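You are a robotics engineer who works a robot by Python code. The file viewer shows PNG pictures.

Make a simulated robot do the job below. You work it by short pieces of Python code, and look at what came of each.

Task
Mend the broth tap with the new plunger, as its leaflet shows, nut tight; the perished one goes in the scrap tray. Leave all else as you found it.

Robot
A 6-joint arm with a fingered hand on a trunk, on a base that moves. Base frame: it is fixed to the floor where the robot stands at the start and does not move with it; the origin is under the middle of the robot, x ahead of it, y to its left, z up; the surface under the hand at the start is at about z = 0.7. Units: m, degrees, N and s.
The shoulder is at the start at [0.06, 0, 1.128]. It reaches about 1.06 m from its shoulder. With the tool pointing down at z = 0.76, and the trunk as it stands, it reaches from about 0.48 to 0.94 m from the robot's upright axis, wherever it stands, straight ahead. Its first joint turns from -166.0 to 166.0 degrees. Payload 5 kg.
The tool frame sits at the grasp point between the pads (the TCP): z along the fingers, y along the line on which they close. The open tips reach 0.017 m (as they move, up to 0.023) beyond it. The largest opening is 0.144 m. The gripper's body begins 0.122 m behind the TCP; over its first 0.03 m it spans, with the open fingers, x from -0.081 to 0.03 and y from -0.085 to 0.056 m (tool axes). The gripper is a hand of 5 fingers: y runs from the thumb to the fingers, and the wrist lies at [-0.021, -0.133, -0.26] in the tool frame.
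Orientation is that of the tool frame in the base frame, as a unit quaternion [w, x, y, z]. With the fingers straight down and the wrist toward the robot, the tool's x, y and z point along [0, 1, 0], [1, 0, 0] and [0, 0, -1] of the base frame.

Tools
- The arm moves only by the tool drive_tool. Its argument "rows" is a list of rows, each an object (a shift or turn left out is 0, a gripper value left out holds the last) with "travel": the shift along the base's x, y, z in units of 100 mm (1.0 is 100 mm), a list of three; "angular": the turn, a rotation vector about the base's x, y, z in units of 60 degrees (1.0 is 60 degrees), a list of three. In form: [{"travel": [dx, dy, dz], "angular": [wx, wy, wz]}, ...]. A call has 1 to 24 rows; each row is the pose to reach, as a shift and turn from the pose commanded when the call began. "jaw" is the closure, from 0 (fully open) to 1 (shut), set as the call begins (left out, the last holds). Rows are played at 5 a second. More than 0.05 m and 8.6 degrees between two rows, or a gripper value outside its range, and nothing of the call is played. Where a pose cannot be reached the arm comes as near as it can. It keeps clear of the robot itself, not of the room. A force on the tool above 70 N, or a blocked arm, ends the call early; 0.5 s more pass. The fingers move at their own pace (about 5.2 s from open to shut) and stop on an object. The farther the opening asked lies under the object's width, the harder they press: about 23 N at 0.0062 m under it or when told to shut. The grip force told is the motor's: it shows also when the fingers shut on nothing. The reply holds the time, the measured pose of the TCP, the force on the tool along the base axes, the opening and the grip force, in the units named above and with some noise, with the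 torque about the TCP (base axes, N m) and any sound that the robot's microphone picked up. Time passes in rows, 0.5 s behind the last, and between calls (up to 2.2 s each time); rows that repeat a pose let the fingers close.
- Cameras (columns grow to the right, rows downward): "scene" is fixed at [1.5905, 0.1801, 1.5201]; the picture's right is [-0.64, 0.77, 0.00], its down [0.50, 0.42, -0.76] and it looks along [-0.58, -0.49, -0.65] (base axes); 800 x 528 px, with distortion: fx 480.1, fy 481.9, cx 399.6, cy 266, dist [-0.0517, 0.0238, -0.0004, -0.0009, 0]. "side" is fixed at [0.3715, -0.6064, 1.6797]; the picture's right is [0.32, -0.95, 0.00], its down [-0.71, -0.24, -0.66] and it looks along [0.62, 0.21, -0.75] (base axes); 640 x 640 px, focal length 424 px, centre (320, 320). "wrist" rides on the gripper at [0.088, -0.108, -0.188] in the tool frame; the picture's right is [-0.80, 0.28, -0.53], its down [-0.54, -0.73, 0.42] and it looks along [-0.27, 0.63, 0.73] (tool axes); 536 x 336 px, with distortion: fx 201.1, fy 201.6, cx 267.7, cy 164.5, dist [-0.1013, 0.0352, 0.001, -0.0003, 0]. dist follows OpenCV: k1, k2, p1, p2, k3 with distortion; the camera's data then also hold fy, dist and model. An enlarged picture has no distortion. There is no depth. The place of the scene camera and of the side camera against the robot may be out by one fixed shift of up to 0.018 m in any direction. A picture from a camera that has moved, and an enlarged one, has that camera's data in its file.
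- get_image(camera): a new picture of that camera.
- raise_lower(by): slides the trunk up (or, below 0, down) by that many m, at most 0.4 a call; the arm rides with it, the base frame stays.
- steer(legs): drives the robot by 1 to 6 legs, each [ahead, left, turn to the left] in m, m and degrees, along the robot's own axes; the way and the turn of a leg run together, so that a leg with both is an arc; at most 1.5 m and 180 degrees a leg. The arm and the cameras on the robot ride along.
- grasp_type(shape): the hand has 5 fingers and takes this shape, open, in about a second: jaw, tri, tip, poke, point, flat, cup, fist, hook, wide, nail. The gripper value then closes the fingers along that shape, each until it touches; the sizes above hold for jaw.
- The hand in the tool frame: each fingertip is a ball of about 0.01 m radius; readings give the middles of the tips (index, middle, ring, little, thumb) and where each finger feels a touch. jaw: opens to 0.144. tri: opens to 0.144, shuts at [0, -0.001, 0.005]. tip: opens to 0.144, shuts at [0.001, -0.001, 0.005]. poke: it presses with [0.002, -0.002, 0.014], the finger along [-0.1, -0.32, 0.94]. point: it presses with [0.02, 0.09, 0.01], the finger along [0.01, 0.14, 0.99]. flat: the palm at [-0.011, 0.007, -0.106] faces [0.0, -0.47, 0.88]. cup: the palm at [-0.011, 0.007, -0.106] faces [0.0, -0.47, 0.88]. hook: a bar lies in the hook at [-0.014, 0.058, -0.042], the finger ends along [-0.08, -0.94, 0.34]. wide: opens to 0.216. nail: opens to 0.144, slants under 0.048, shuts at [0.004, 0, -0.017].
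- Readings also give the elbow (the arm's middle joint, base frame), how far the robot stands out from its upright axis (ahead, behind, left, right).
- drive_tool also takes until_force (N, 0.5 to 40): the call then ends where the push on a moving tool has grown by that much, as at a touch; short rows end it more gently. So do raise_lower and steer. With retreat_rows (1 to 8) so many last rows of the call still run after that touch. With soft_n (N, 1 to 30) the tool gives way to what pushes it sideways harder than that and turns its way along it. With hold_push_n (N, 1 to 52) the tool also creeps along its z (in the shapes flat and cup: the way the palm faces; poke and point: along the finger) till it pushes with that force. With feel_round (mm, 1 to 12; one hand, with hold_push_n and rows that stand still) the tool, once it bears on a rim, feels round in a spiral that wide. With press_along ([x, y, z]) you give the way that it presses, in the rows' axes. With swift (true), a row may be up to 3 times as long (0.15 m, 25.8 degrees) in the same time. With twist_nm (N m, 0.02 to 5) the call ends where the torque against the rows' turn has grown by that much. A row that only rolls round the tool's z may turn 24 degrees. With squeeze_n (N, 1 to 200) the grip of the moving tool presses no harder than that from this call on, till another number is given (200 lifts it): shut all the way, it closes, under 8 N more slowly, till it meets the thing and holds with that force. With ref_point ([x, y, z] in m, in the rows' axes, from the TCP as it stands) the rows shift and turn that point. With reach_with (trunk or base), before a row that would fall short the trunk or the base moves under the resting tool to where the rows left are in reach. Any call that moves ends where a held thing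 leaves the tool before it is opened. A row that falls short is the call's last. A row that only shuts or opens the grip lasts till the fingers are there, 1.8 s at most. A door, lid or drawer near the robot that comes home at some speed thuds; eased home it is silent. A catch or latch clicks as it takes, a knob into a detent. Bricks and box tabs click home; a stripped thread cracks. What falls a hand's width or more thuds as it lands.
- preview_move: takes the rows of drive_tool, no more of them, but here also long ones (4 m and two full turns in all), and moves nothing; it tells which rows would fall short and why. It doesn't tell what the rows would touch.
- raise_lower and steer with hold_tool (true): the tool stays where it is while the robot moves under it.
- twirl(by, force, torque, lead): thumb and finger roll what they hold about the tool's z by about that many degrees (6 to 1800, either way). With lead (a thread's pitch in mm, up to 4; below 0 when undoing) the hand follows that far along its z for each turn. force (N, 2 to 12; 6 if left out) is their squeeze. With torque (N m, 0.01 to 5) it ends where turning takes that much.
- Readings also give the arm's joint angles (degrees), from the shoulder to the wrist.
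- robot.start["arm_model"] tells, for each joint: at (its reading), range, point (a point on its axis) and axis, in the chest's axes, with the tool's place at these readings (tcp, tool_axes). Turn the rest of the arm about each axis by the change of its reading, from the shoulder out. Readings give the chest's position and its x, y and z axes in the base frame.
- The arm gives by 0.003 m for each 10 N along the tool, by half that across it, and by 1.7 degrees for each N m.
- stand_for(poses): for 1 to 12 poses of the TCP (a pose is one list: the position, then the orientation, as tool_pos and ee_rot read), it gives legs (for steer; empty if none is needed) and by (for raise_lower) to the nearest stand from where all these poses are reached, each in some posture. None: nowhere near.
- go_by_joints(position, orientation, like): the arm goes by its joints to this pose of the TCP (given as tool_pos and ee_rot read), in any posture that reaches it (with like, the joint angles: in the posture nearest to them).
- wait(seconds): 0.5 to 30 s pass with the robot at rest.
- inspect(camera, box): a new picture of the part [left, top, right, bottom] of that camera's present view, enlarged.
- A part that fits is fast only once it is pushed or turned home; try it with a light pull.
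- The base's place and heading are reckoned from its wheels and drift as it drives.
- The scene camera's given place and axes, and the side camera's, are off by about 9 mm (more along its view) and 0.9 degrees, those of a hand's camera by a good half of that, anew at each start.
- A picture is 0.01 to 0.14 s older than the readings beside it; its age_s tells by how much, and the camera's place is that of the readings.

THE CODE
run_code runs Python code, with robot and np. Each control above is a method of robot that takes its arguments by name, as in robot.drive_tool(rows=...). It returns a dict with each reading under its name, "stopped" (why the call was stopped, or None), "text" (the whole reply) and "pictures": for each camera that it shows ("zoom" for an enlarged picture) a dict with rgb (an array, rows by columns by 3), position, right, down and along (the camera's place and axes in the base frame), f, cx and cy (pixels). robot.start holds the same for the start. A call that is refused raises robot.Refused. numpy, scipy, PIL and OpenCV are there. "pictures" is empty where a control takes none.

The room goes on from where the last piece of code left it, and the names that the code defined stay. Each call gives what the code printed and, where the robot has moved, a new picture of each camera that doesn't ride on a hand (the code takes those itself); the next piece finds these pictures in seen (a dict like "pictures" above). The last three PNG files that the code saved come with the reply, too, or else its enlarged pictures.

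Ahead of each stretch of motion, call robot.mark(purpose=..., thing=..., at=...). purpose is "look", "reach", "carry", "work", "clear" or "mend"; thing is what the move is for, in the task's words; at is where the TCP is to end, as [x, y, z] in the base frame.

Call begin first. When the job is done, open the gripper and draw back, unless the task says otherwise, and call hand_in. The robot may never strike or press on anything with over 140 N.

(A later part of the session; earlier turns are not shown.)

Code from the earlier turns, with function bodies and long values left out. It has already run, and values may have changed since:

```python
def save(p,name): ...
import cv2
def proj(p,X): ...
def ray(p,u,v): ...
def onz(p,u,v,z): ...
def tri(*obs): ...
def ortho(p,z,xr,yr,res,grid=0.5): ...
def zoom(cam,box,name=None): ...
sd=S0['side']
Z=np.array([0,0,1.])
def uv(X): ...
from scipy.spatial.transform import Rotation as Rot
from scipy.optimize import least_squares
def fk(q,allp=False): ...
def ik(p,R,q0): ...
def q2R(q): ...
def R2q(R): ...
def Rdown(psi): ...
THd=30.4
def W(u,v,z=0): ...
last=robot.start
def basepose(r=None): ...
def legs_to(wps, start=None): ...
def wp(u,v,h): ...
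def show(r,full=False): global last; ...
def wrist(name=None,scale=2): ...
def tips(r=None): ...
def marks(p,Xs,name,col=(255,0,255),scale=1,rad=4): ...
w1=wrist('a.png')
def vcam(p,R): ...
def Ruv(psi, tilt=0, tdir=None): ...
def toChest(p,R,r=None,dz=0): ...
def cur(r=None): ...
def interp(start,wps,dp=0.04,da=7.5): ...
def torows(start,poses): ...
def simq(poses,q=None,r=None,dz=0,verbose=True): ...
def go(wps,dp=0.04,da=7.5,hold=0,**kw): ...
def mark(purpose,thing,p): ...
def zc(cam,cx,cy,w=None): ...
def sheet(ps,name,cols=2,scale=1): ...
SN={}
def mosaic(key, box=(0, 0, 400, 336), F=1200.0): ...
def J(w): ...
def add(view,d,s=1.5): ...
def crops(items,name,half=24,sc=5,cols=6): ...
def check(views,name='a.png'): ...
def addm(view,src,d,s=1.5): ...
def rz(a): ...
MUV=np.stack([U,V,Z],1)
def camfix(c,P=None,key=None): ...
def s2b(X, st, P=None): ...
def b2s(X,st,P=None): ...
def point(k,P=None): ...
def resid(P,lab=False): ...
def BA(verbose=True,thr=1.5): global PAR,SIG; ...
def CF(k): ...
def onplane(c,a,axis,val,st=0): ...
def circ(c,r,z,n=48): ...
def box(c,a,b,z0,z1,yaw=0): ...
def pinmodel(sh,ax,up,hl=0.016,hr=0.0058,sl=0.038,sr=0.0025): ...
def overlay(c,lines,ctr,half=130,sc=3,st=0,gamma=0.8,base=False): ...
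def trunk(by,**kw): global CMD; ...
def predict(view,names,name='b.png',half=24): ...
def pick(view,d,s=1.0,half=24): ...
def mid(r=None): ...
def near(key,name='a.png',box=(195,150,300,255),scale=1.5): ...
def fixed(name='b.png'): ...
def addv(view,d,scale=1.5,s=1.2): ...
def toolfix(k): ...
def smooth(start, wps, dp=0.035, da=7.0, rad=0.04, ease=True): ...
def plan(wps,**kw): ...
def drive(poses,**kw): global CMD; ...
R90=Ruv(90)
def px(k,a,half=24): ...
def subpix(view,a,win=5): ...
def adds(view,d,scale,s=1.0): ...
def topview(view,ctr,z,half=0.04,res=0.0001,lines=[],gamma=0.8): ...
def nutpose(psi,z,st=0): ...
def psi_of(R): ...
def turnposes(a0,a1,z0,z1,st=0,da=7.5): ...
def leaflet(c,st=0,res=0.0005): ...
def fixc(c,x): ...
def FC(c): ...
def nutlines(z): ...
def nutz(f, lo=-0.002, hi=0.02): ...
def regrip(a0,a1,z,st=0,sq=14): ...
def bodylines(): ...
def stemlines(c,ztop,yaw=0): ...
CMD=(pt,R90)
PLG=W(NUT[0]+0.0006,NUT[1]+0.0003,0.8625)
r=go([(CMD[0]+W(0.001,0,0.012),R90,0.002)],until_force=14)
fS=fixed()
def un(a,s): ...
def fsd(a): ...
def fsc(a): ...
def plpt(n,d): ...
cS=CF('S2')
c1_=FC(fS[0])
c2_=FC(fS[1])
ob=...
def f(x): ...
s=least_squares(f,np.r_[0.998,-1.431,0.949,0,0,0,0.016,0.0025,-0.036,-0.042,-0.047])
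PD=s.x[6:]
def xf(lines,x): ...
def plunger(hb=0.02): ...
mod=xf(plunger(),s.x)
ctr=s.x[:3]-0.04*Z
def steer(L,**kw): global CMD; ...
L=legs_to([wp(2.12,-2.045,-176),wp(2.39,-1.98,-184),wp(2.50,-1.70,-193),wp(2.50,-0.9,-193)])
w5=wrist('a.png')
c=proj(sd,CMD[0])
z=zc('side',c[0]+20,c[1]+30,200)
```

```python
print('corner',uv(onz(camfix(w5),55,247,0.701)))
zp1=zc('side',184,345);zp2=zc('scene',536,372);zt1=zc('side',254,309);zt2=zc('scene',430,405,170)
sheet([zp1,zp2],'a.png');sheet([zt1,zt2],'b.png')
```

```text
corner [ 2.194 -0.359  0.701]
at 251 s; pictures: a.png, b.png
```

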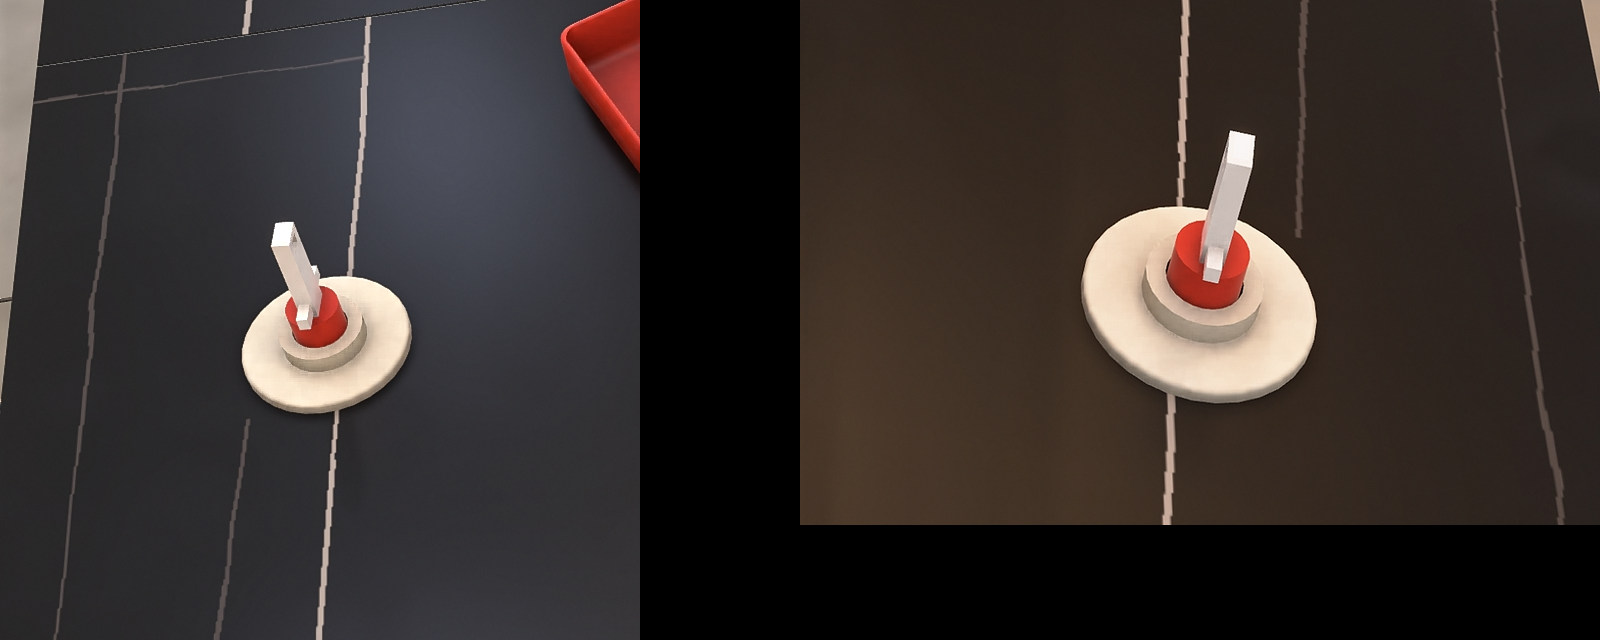

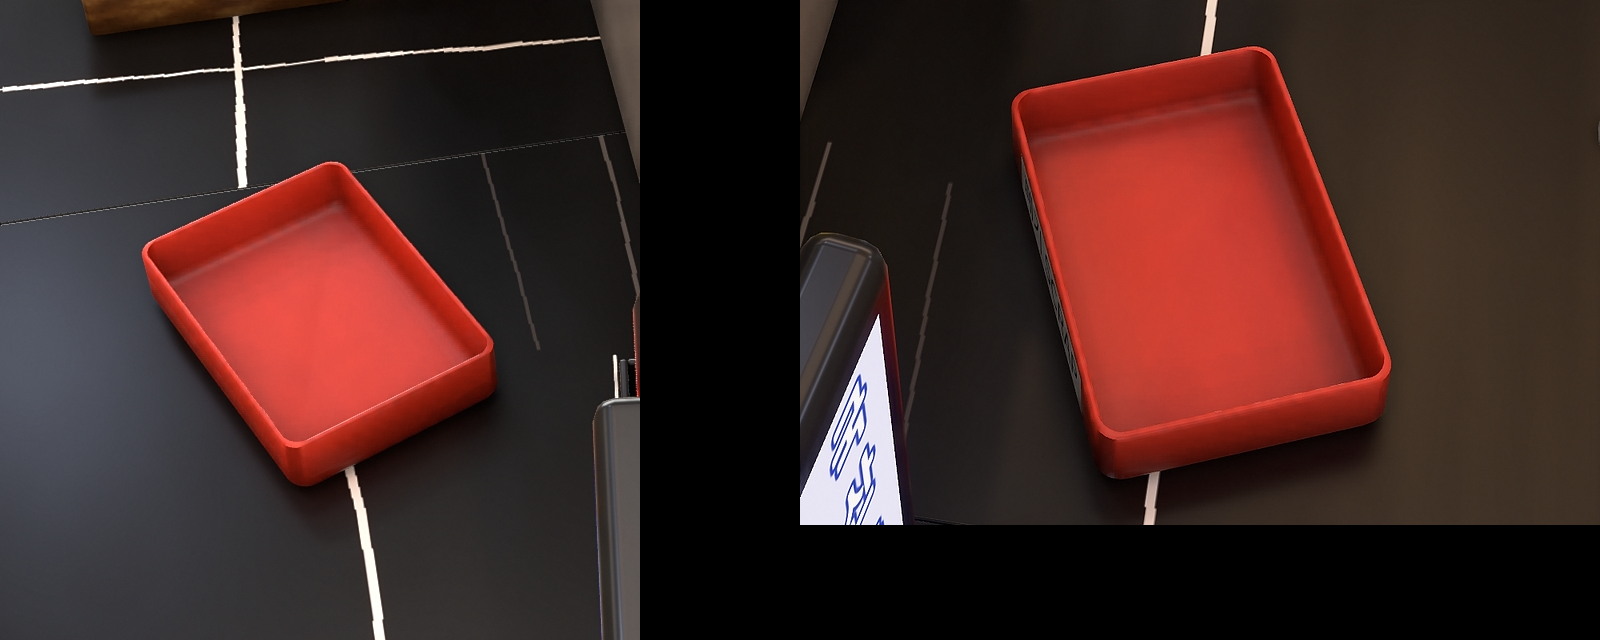

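```python
c=camfix(w5);print(uv(c['position']),psi_of(CMD[1]))
for k,(a,b_) in {'blue leg L':(541,279),'leg R':(526,563),'leg R2':(525,596),'tile':(118,543),'tile2':(417,563),'tile3':(245,292),'tile4':(450,355),'tile5':(319,154)}.items():
    print(k,uv(onz(c,a/2,b_/2,0)))
for a in [(110,494),(0,464),(3,655)]: print(uv(onz(c,a[0]/2,a[1]/2,0.701)))
c=camfix(w1)
for k,(a,b_) in {'tile':(370,393),'tile2':(296,211),'tile3':(468,613)}.items(): print('w1',k,uv(onz(c,a/2,b_/2,0)))
print('side',uv(onz(FC(z),299,487,0.701)),[uv(onz(FC(z),*a,0)) for a in[(196,538),(218,428),(235,337)]])
zz=zc('wrist',55,247,140);sheet([zz],'a.png',1,2)
```

```text
[ 2.302 -0.388  1.134] 73.50422748662245
blue leg L [2.998 0.685 0.   ]
leg R [ 2.993 -0.368  0.   ]
leg R2 [ 2.996 -0.452  0.   ]
tile [ 2.07  -0.393  0.   ]
tile2 [ 2.668 -0.386  0.   ]
tile3 [2.064 0.207 0.   ]
tile4 [2.665 0.214 0.   ]
tile5 [2.06  0.811 0.   ]
[ 2.194 -0.359  0.701]
[ 2.134 -0.344  0.701]
[ 2.196 -0.445  0.701]
w1 tile [ 2.685 -2.189  0.   ]
w1 tile2 [ 3.286 -2.182  0.   ]
w1 tile3 [ 2.077 -2.192  0.   ]
side [ 2.047 -0.307  0.701] [array([3.302, 0.204, 0.   ]), array([3.889, 0.202, 0.   ]), array([4.489, 0.203, 0.   ])]
at 251 s; pictures: a.png
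```

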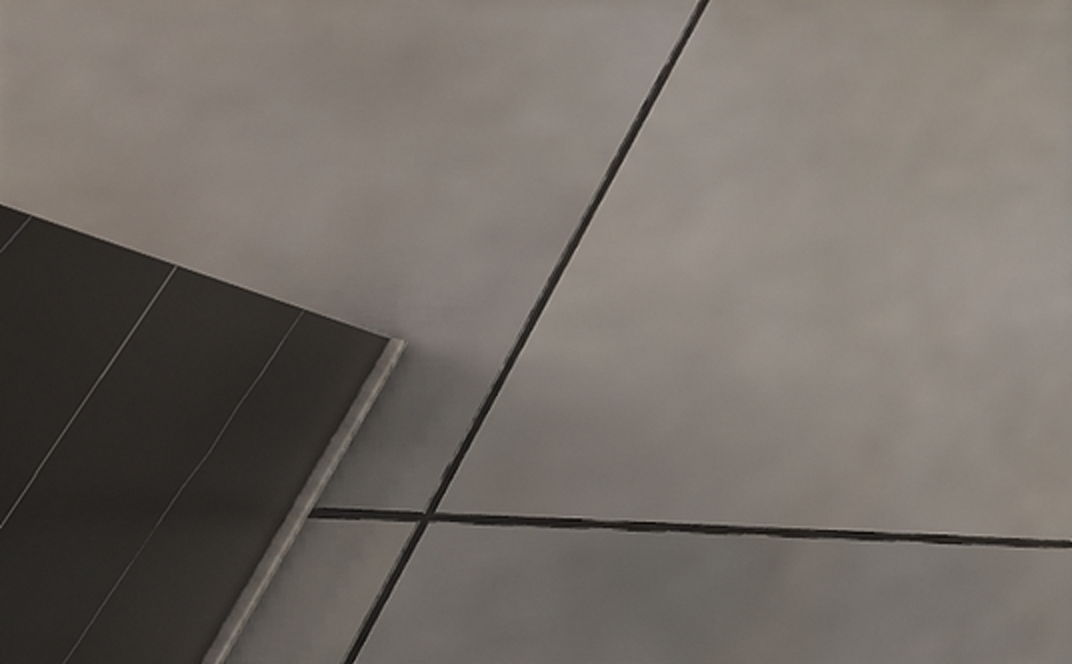

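```python
a1,a2=FC(zp1),FC(zp2)
X,e=tri((a1,283,235),(a2,441,149));print('top',X@MUV,e)
l1=onz(a1,304,319,X[2]-0.045);l2=onz(a2,413,264,X[2]-0.045);d=(l2-l1)@MUV;print('lugs',l1@MUV,l2@MUV,np.degrees(np.arctan2(d[1],d[0])))
NEWP=X@MUV
T,e=tri((FC(zt1),319,300),(FC(zt2),392,229));print('tray rim centre',T@MUV,e);TRAY=T@MUV
L=legs_to([wp(2.50,-0.25,-180),wp(2.33,0.08,-140),wp(1.85,0.12,-92),wp(1.15,0.085,-48)]);print(np.round(L,3))
steer(L)
w6=wrist('a.png');c=proj(sd,CMD[0]);z=zc('side',c[0],c[1]+20,160);marks(FC(z),tips()[[0,4]],'b.png')
```

```text
top [ 0.81751152 -0.45607205  0.78388029] [0.00012493599565958541, 0.00012493599565952624]
lugs [ 0.80332853 -0.45415818  0.73888029] [ 0.83033408 -0.45847894  0.73888029] -9.090024829088934
tray rim centre [ 0.91681409 -0.66917129  0.73171993] [0.0012052051773317322, 0.0012052051773315845]
[[ 0.03  -0.691 12.84 ]
 [ 0.048 -0.376 40.   ]
 [ 0.18  -0.462 48.   ]
 [-0.212 -0.687 44.   ]]
t: 263.0 | tool_pos: [1.0144, -0.0093, 0.9452] | contact_force: [1.0, -1.0, 1.0] | torque: [-0.04, 0.04, -0.01] | width: 0.0058 | grip_force: 19.5 | touch: [[0.0008, 0.004, 0.0056], -, -, -, [0.0005, -0.0036, 0.0041]] | joint angles: [76.8, 6.2, 0.0, 104.6, -28.4, 40.0, 18.4]
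  base uv [1.168 0.026] -45.3 tool err [1.3 2.4 0.7] [-0.11  0.02  0.05] [ 0.868 -0.523  0.945]
at 263 s; pictures: scene, side, a.png, b.png
```

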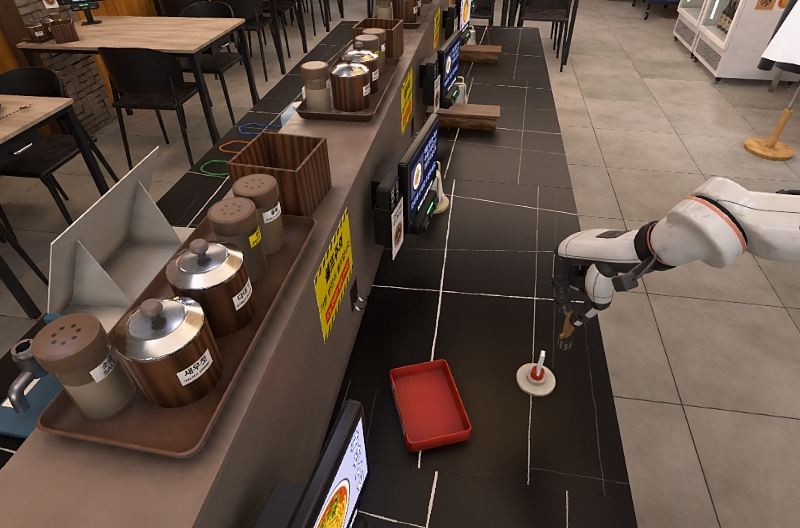

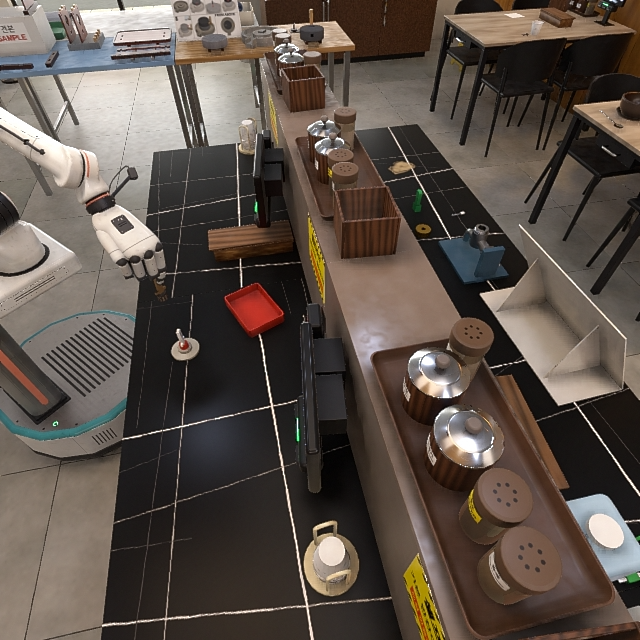

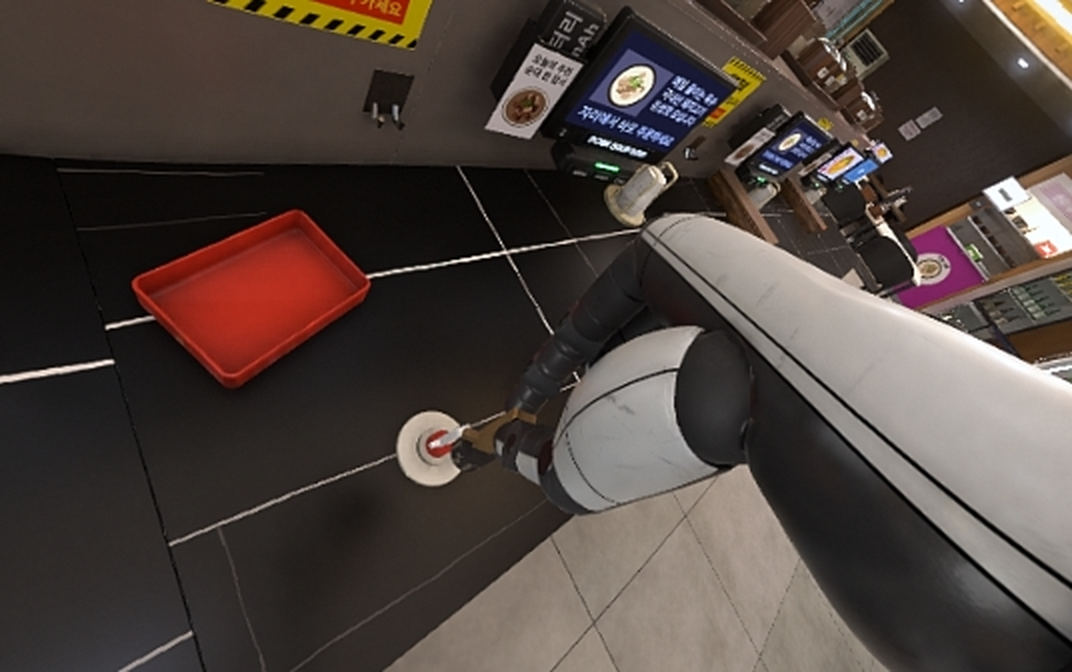

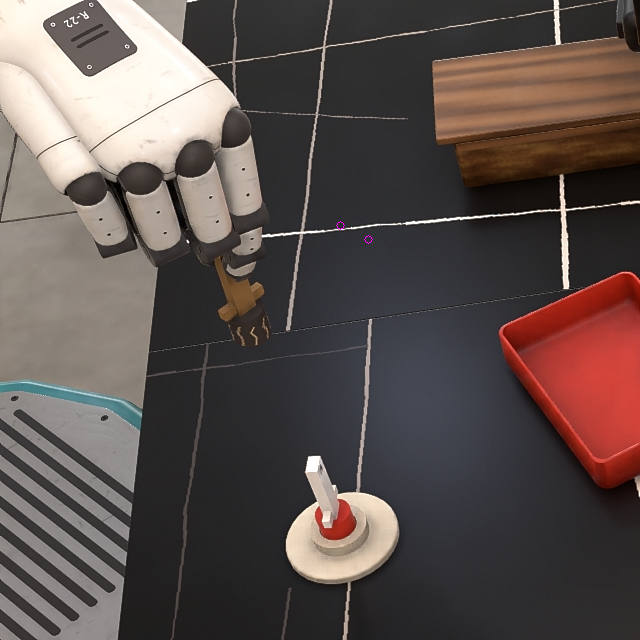

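```python
Uv=mosaic('U',(40,80,290,270));c=camfix(w6)
tc=[onz(c,a/2,b_/2,0.732) for a,b_ in[(134,282),(298,210),(370,284),(229,382)]];print([uv(t) for t in tc])
TR=np.mean(tc,0);dish=onz(c,431/2,448/2,0.706);print(uv(TR),TRAY,uv(dish),NEWP)
e1=onz(c,386/2,670/2,0.701);e2=onz(c,572/2,518/2,0.701);print('edge',uv(e1),uv(e2),'psi',psi_of(CMD[1]))
CMD=(CMD[0],Ruv(psi_of(CMD[1])))
Rt=Ruv(238);TD=np.r_[TR[:2],0.704+0.074]
ps=plan([(np.r_[TR[:2],0.90],Rt),(TD+0.012*Z,Rt)],rad=0.07);print(robot.preview_move(rows=torows(CMD,ps))['text'])
cc=camfix(Uv);sheet([overlay(cc,[],np.r_[dish[:2],0.75],200,2,base=True),zc('scene',568,325)],'a.png')
```

```text
[array([ 1.037, -0.761,  0.732]), array([ 0.889, -0.834,  0.732]), array([ 0.839, -0.73 ,  0.732]), array([ 0.989, -0.654,  0.732])]
[ 0.938 -0.745  0.732] [ 0.91681409 -0.66917129  0.73171993] [ 0.829 -0.539  0.706] [ 0.81751152 -0.45607205  0.78388029]
edge [ 0.939 -0.377  0.701] [ 0.693 -0.391  0.701] psi 221.01597502794868
12 rows; max dq [2. 4. 0. 5. 2. 4. 3.] end [ 65.  41.   0.  77. -24.  31.  16.] min|j6| 31.0 err 0.0
every row is in reach
fingertips at the last pose, as now bent (base frame): [[1.19, -0.177, 0.786], [1.176, -0.162, 0.873], [1.152, -0.159, 0.883], [1.136, -0.156, 0.89], [1.188, -0.155, 0.787]]
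at 263 s; pictures: scene, side, a.png
```

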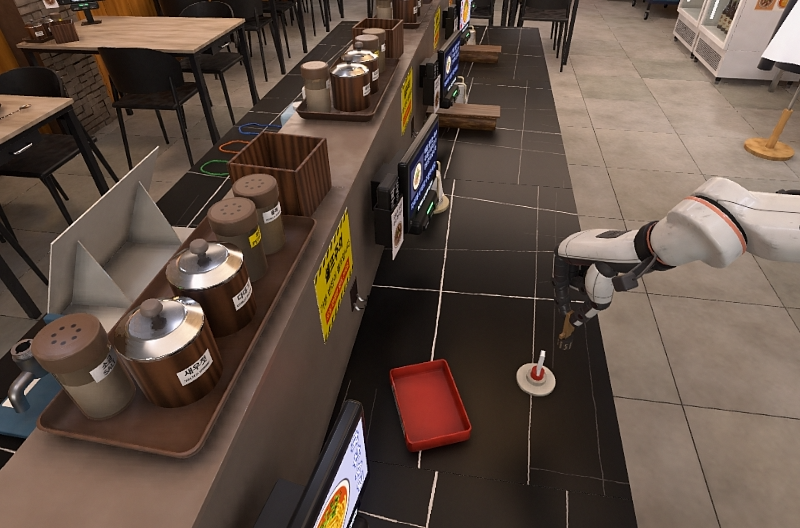

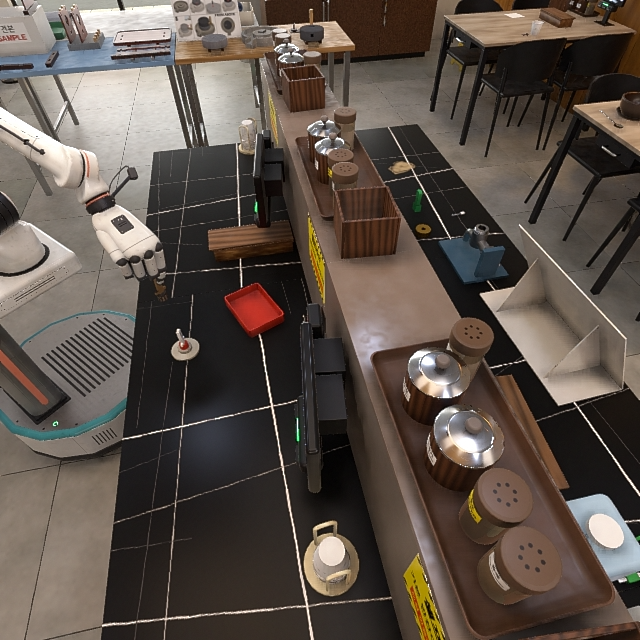

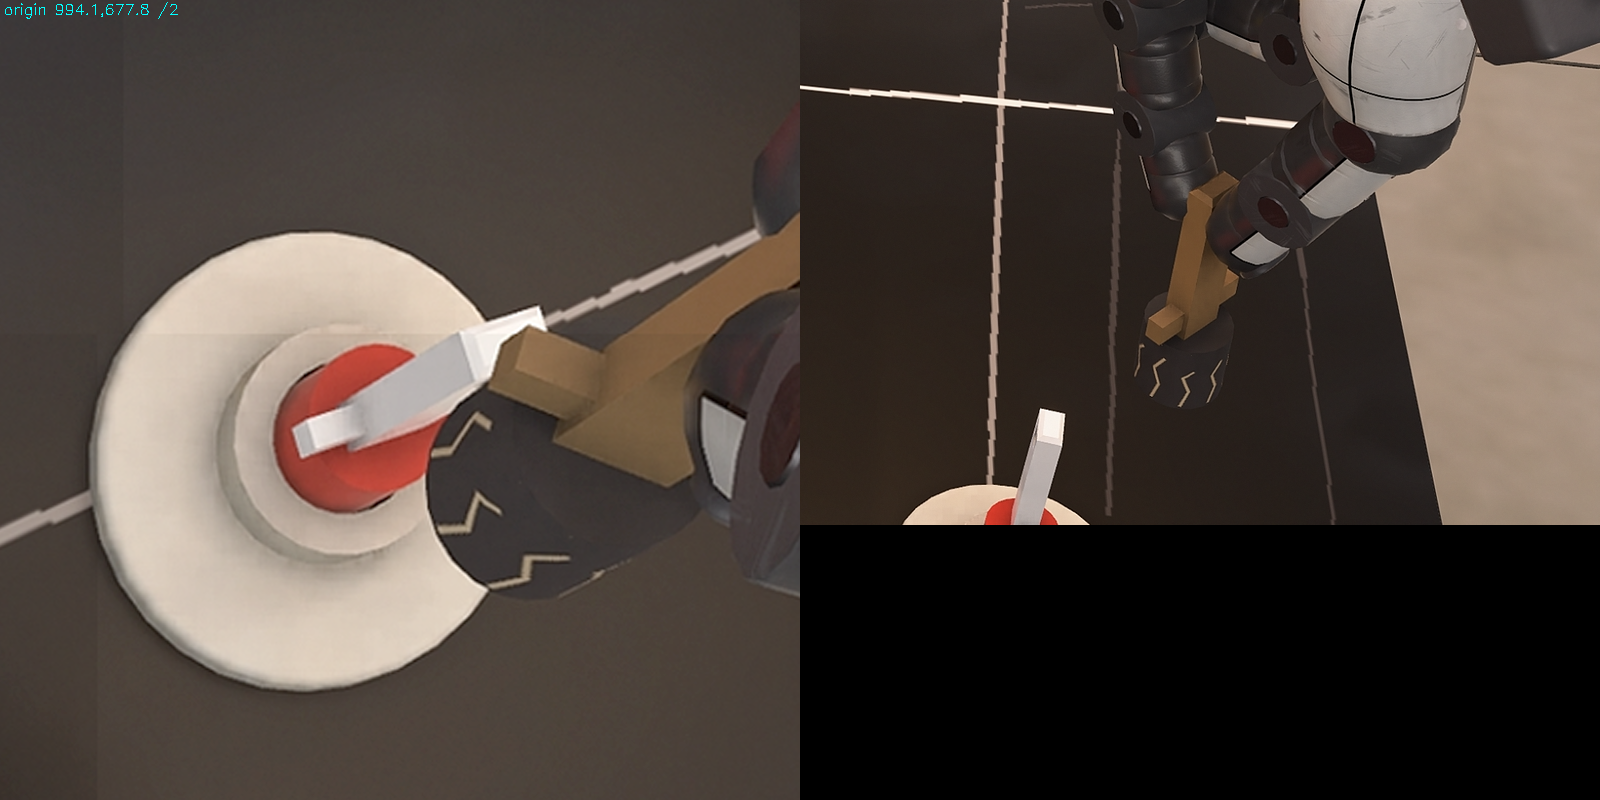

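```python
Rt=Ruv(238,4)
mark('carry','perished plunger',TD)
drive(plan([(np.r_[TR[:2],0.90],Rt),(TD+0.010*Z,Rt)],rad=0.07))
go([(TD-0.008*Z,Rt,0.002)],until_force=2)
sheet([zc('scene',430,390,200),zc('side',250,300)],'a.png')
```

```text
12 rows; max dq [2. 4. 0. 4. 2. 4. 4.] end [ 64.  39.   0.  82. -30.  24.  26.] min|j6| 24.0 err 0.0
t: 265.8 | tool_pos: [1.1901, -0.1661, 0.7891] | contact_force: [0.0, -0.5, -1.0] | torque: [0.02, -0.01, 0.0] | width: 0.0058 | grip_force: 19.7 | touch: [[0.0013, 0.0034, 0.0052], -, -, -, [-0.0007, -0.0028, 0.004]] | joint angles: [63.9, 38.8, 0.0, 82.3, -30.8, 23.5, 27.5] | joints allow a turn about the tool's z of: [80.0, 0.0]
  err uv [ 4.1 -0.6  1.1] 0.35 uv [ 0.9424 -0.7455  0.7891]
t: 267.6 | tool_pos: [1.1884, -0.165, 0.7813] | contact_force: [0.6, -0.1, 1.1] | torque: [-0.02, 0.02, -0.02] | width: 0.0058 | grip_force: 20.0 | touch: [[0.0006, 0.0037, 0.005], -, -, -, [0.0, -0.0028, 0.0042]] | joint angles: [64.0, 39.4, 0.0, 82.6, -31.6, 22.6, 28.7] | joints allow a turn about the tool's z of: [80.0, 0.0] | stopped in row 6: the force on the tool changed by as much as was asked; the commanded pose now lies on the row's line, as far along as the tool got
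  stopped; cmd [ 0.9384 -0.7449  0.7814] meas [ 0.9415 -0.7437  0.7813]
at 268 s; pictures: scene, side, a.png
```

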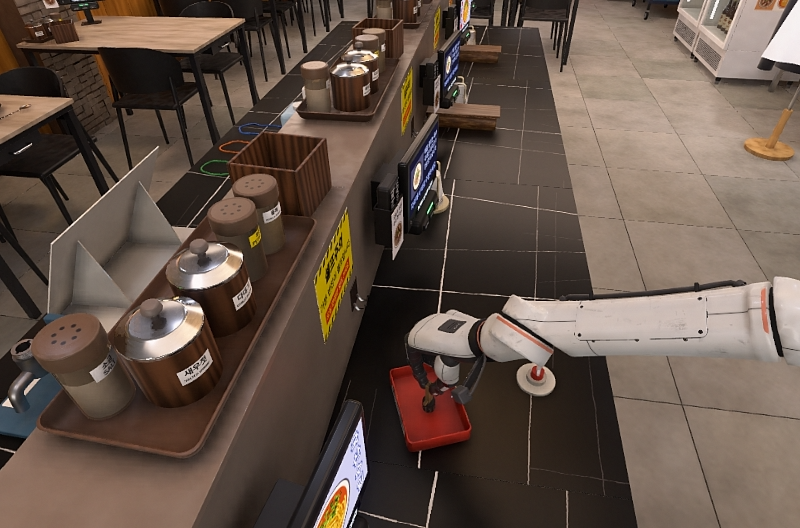

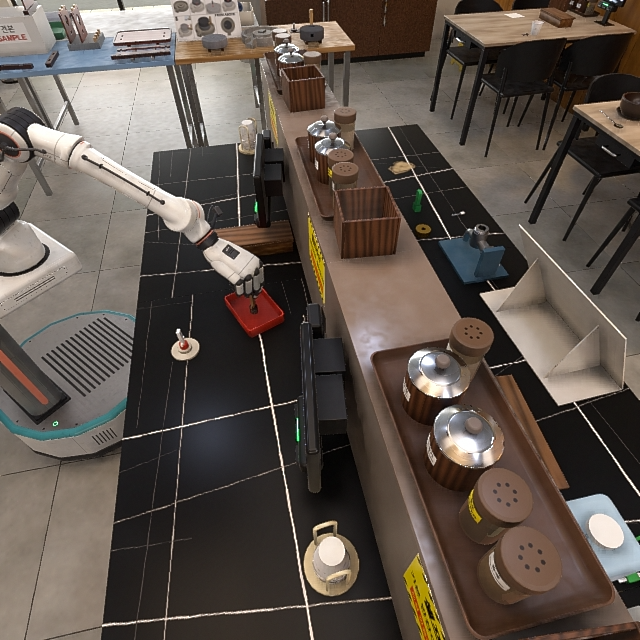

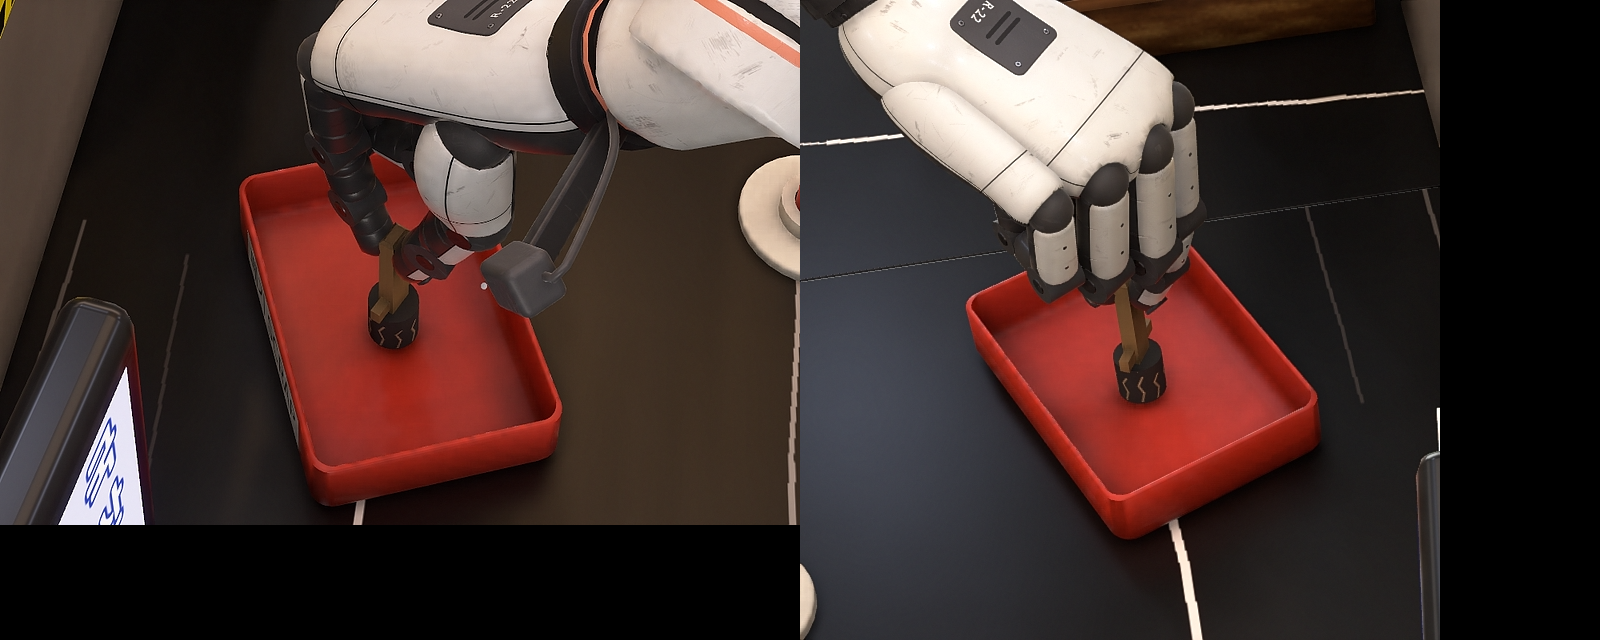

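```python
CMD=(CMD[0]+W(0.0028,0.0003,0),CMD[1])
mark('clear','perished plunger',CMD[0]+0.05*Z)
drive([CMD]*4+interp(CMD,[(CMD[0]+0.008*Z,Rt),(CMD[0]+0.04*Z,Rt,0.016)]),jaw=J(0.026))
Rn=Ruv(264,4);NP=np.r_[dish[:2],0.784]
mark('reach','new plunger',NP-0.015*Z)
drive(plan([(CMD[0]+W(-0.01,0.02,0.035),Ruv(240,4)),(NP+0.07*Z,Rn),(NP+0.045*Z,Rn)],rad=0.04,da=4))
print(last['fingertips'])
near('V',box=(160,150,310,320),scale=1.2)
zl=zc('scene',398,405,100);c=FC(zl);A_=onz(FC(zt2),214,105,0.732);B_=onz(FC(zt2),294,425,0.732)
s_,h_=np.meshgrid(np.linspace(1,0,800),np.linspace(0.002,-0.032,170));X=A_+(B_-A_)*s_[...,None]+h_[...,None]*Z;m=proj(c,X).astype(np.float32)
sheet([cv2.remap(c['rgb'],m[...,0],m[...,1],cv2.INTER_CUBIC),zc('scene',470,390,220)],'b.png')
```

```text
t: 270.3 | tool_pos: [1.1871, -0.1656, 0.8212] | contact_force: [0.3, -0.1, 0.0] | torque: [0.01, -0.01, -0.02] | width: 0.0297 | grip_force: 0.1 | joint angles: [64.0, 36.6, 0.0, 81.1, -28.4, 27.1, 22.9] | joints allow a turn about the tool's z of: [80.0, 0.0]
  err uv [-1.1  1.1 -0.2] 0.35 uv [ 0.9401 -0.7435  0.8212]
10 rows; max dq [ 4.  3.  0.  4. 14.  5. 19.] end [ 91.  23.   0. 101.  41.  38. -88.] min|j6| 25.0 err 0.0
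t: 272.8 | tool_pos: [0.9857, -0.0438, 0.828] | contact_force: [-0.5, 0.3, 1.3] | torque: [0.0, 0.01, 0.02] | width: 0.0241 | grip_force: 0.1 | joint angles: [91.1, 22.8, 0.0, 101.6, 41.8, 38.4, -89.0] | joints allow a turn about the tool's z of: [20.0, -80.0]
  err uv [-1.  2. -1.] 0.5 uv [ 0.828  -0.5366  0.828 ]
[[0.0077, 0.0222, 0.006], [-0.0185, -0.0047, -0.0662], [-0.0356, -0.0101, -0.0778], [-0.0513, -0.0121, -0.0877], [0.0003, -0.0255, 0.0045]]
at 273 s; pictures: scene, side, a.png, b.png
```

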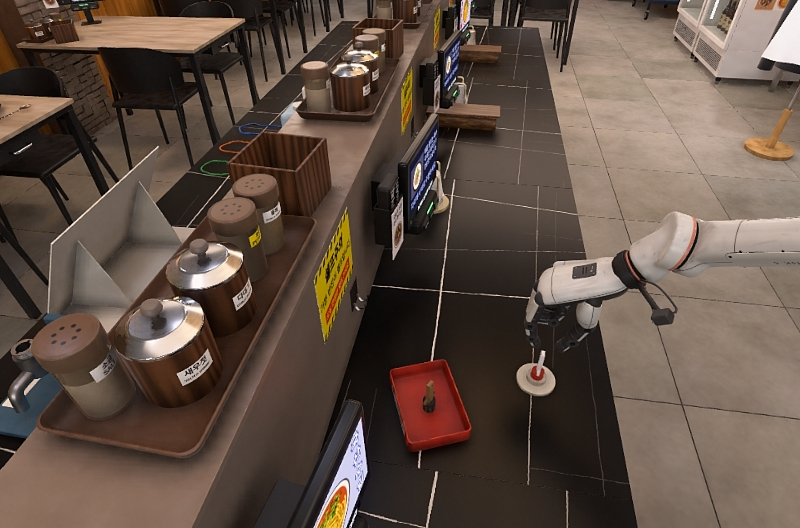

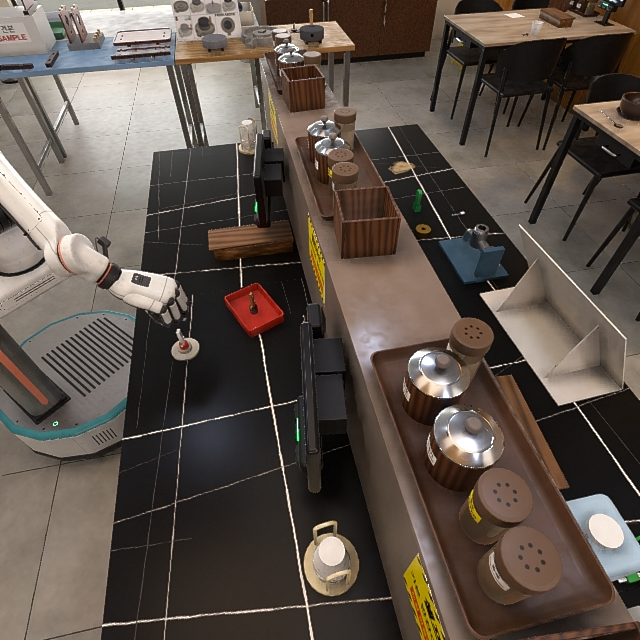

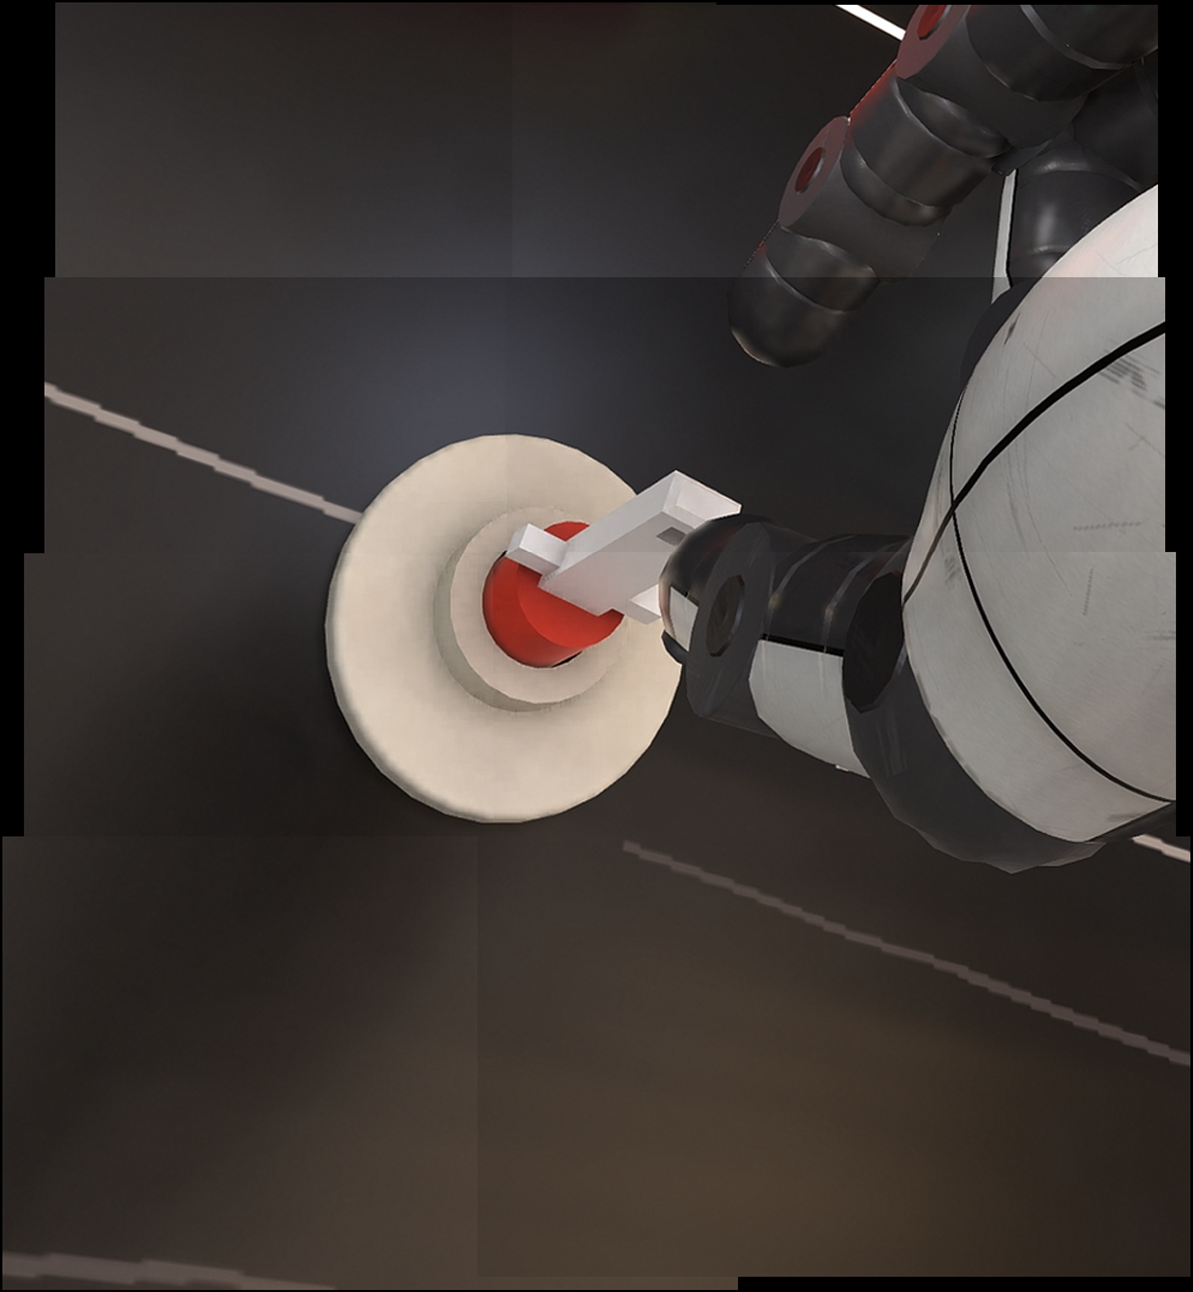

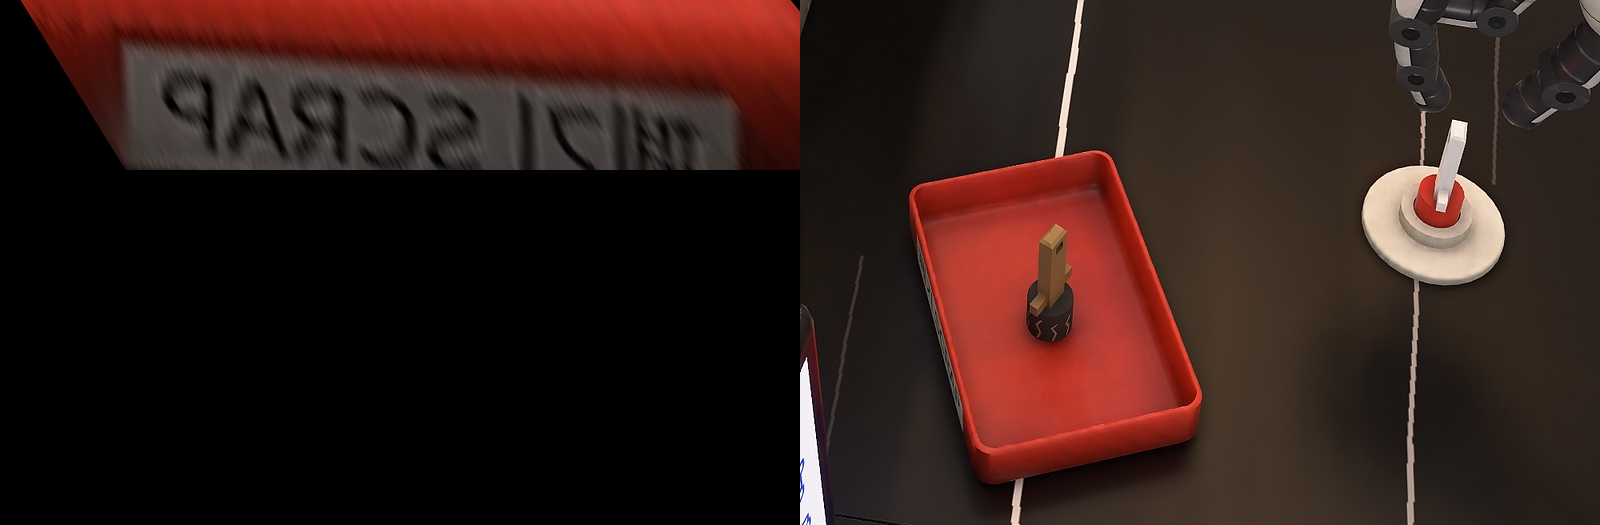

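```python
cV=camfix(SN['V']);cU=camfix(SN['U'])
def ovp(o,a,s): return (o[0]+a[0]/s,o[1]+a[1]/s)
# plunger frame: +x = tool -x, +y = tool y
ob=[(cV,'ltmp',un((529,523),1.2)),(cV,'ltmm',un((519,546),1.2)),(cV,'stmp',un((676,470),1.2)),(cV,'stpp',un((742,507),1.2)),(cV,'stmm',un((663,510),1.2)),(cV,'sbmm',un((539,584),1.2)),(cV,'sbpm',un((596,615),1.2)),(cV,'lbmm',un((505,558),1.2))]
oU=(994.1,677.8)
ob2=[(cU,'lbmp',ovp(oU,(292,430),2)),(cU,'lbmm',ovp(oU,(302,458),2)),(cU,'stpp',ovp(oU,(538,305),2)),(cU,'stmp',ovp(oU,(458,334),2))]
def fitpl(ob,x0,zprior=None,tiltsig=None):
    def f(x):
        r=[np.concatenate([proj(c,s2b(x[:3]+Rot.from_rotvec(x[3:5].tolist()+[0]).apply(rz(x[5])@plpt(n,PD)),0))-a for c,n,a in ob])/1.5]
        if zprior: r.append([(x[2]-zprior[0])/zprior[1]])
        if tiltsig: r.append(x[3:5]/tiltsig)
        return np.concatenate(r)
    s=least_squares(f,x0);print(np.round(s.x[:3],4),np.round(np.degrees(s.x[3:5]),2),round(s.x[5],2),np.round(s.fun,1));return s.x
x1=fitpl(ob,np.r_[0.829,-0.539,0.784,0,0,174],(0.784,0.001),0.005)
x2=fitpl(ob+ob2,x1,None,0.005)
pV,RV=toolfix('V');print(pV@MUV,CMD[0]@MUV,np.degrees(Rot.from_matrix(RV@CMD[1].T).as_rotvec()))
```

```text
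[ 0.8239 -0.5401  0.7844] [ 0.1 -0.2] 175.54 [-0.1 -0.3  0.1  0.2  0.1  0.6 -0.9 -0.8 -0.3  0.5 -0.3  1.2  1.   0.3  0.5 -1.6  0.4  0.3 -0.7]
[ 0.8256 -0.5382  0.7885] [-0.16  0.05] 175.91 [-1.1 -0.3 -1.   0.4 -0.2  0.1 -0.4 -1.2 -0.7  0.6 -0.9  1.6  1.1  0.6 -0.5 -1.4  0.7 -1.1  0.4 -0.4  1.1 -0.5  1.3 -1.7 -0.6  0.2]
[ 0.82980558 -0.53587055  0.82754417] [ 0.82904803 -0.53857742  0.829     ] [ 0.10203885 -0.35376719 -0.18778816]
at 273 s; pictures: none, as the robot has not moved
```

```python
top=CMD[0]+W(-0.0056,-0.0038,-0.0425);Rn=Ruv(265.7,4)
gn=top-0.0095*Z-Rn@[0.0005,-0.0003,0.0048]
mark('reach','new plunger',gn)
drive(smooth(CMD,[(gn+0.025*Z,Rn),(gn,Rn)],dp=0.012),jaw=J(0.038));print(last['fingertips'])
if last['grip_force']<1 and abs(last['fingertips'][0][0])<0.003:
    drive([CMD]*6,jaw=1.0,squeeze_n=16);print(last['fingertips'])
near('W',box=(180,150,310,290),scale=1.2);sheet([zc('scene',540,355),zc('side',184,340)],'b.png')
```

```text
t: 274.4 | tool_pos: [0.9834, -0.0511, 0.7811] | contact_force: [0.6, 0.6, -0.4] | torque: [-0.02, 0.01, 0.03] | width: 0.0411 | grip_force: 0.1 | joint angles: [91.4, 28.3, 0.0, 100.7, 48.1, 36.7, -97.2] | joints allow a turn about the tool's z of: [20.0, -80.0]
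  err uv [-0.6  0.6 -0.7] 0.15 uv [ 0.8223 -0.5417  0.7811]
[[0.0092, 0.0288, 0.0055], [-0.02, -0.0056, -0.0674], [-0.0371, -0.0102, -0.0783], [-0.0513, -0.0121, -0.0877], [-0.0002, -0.0313, 0.0055]]
at 274 s; pictures: scene, side, a.png, b.png
```

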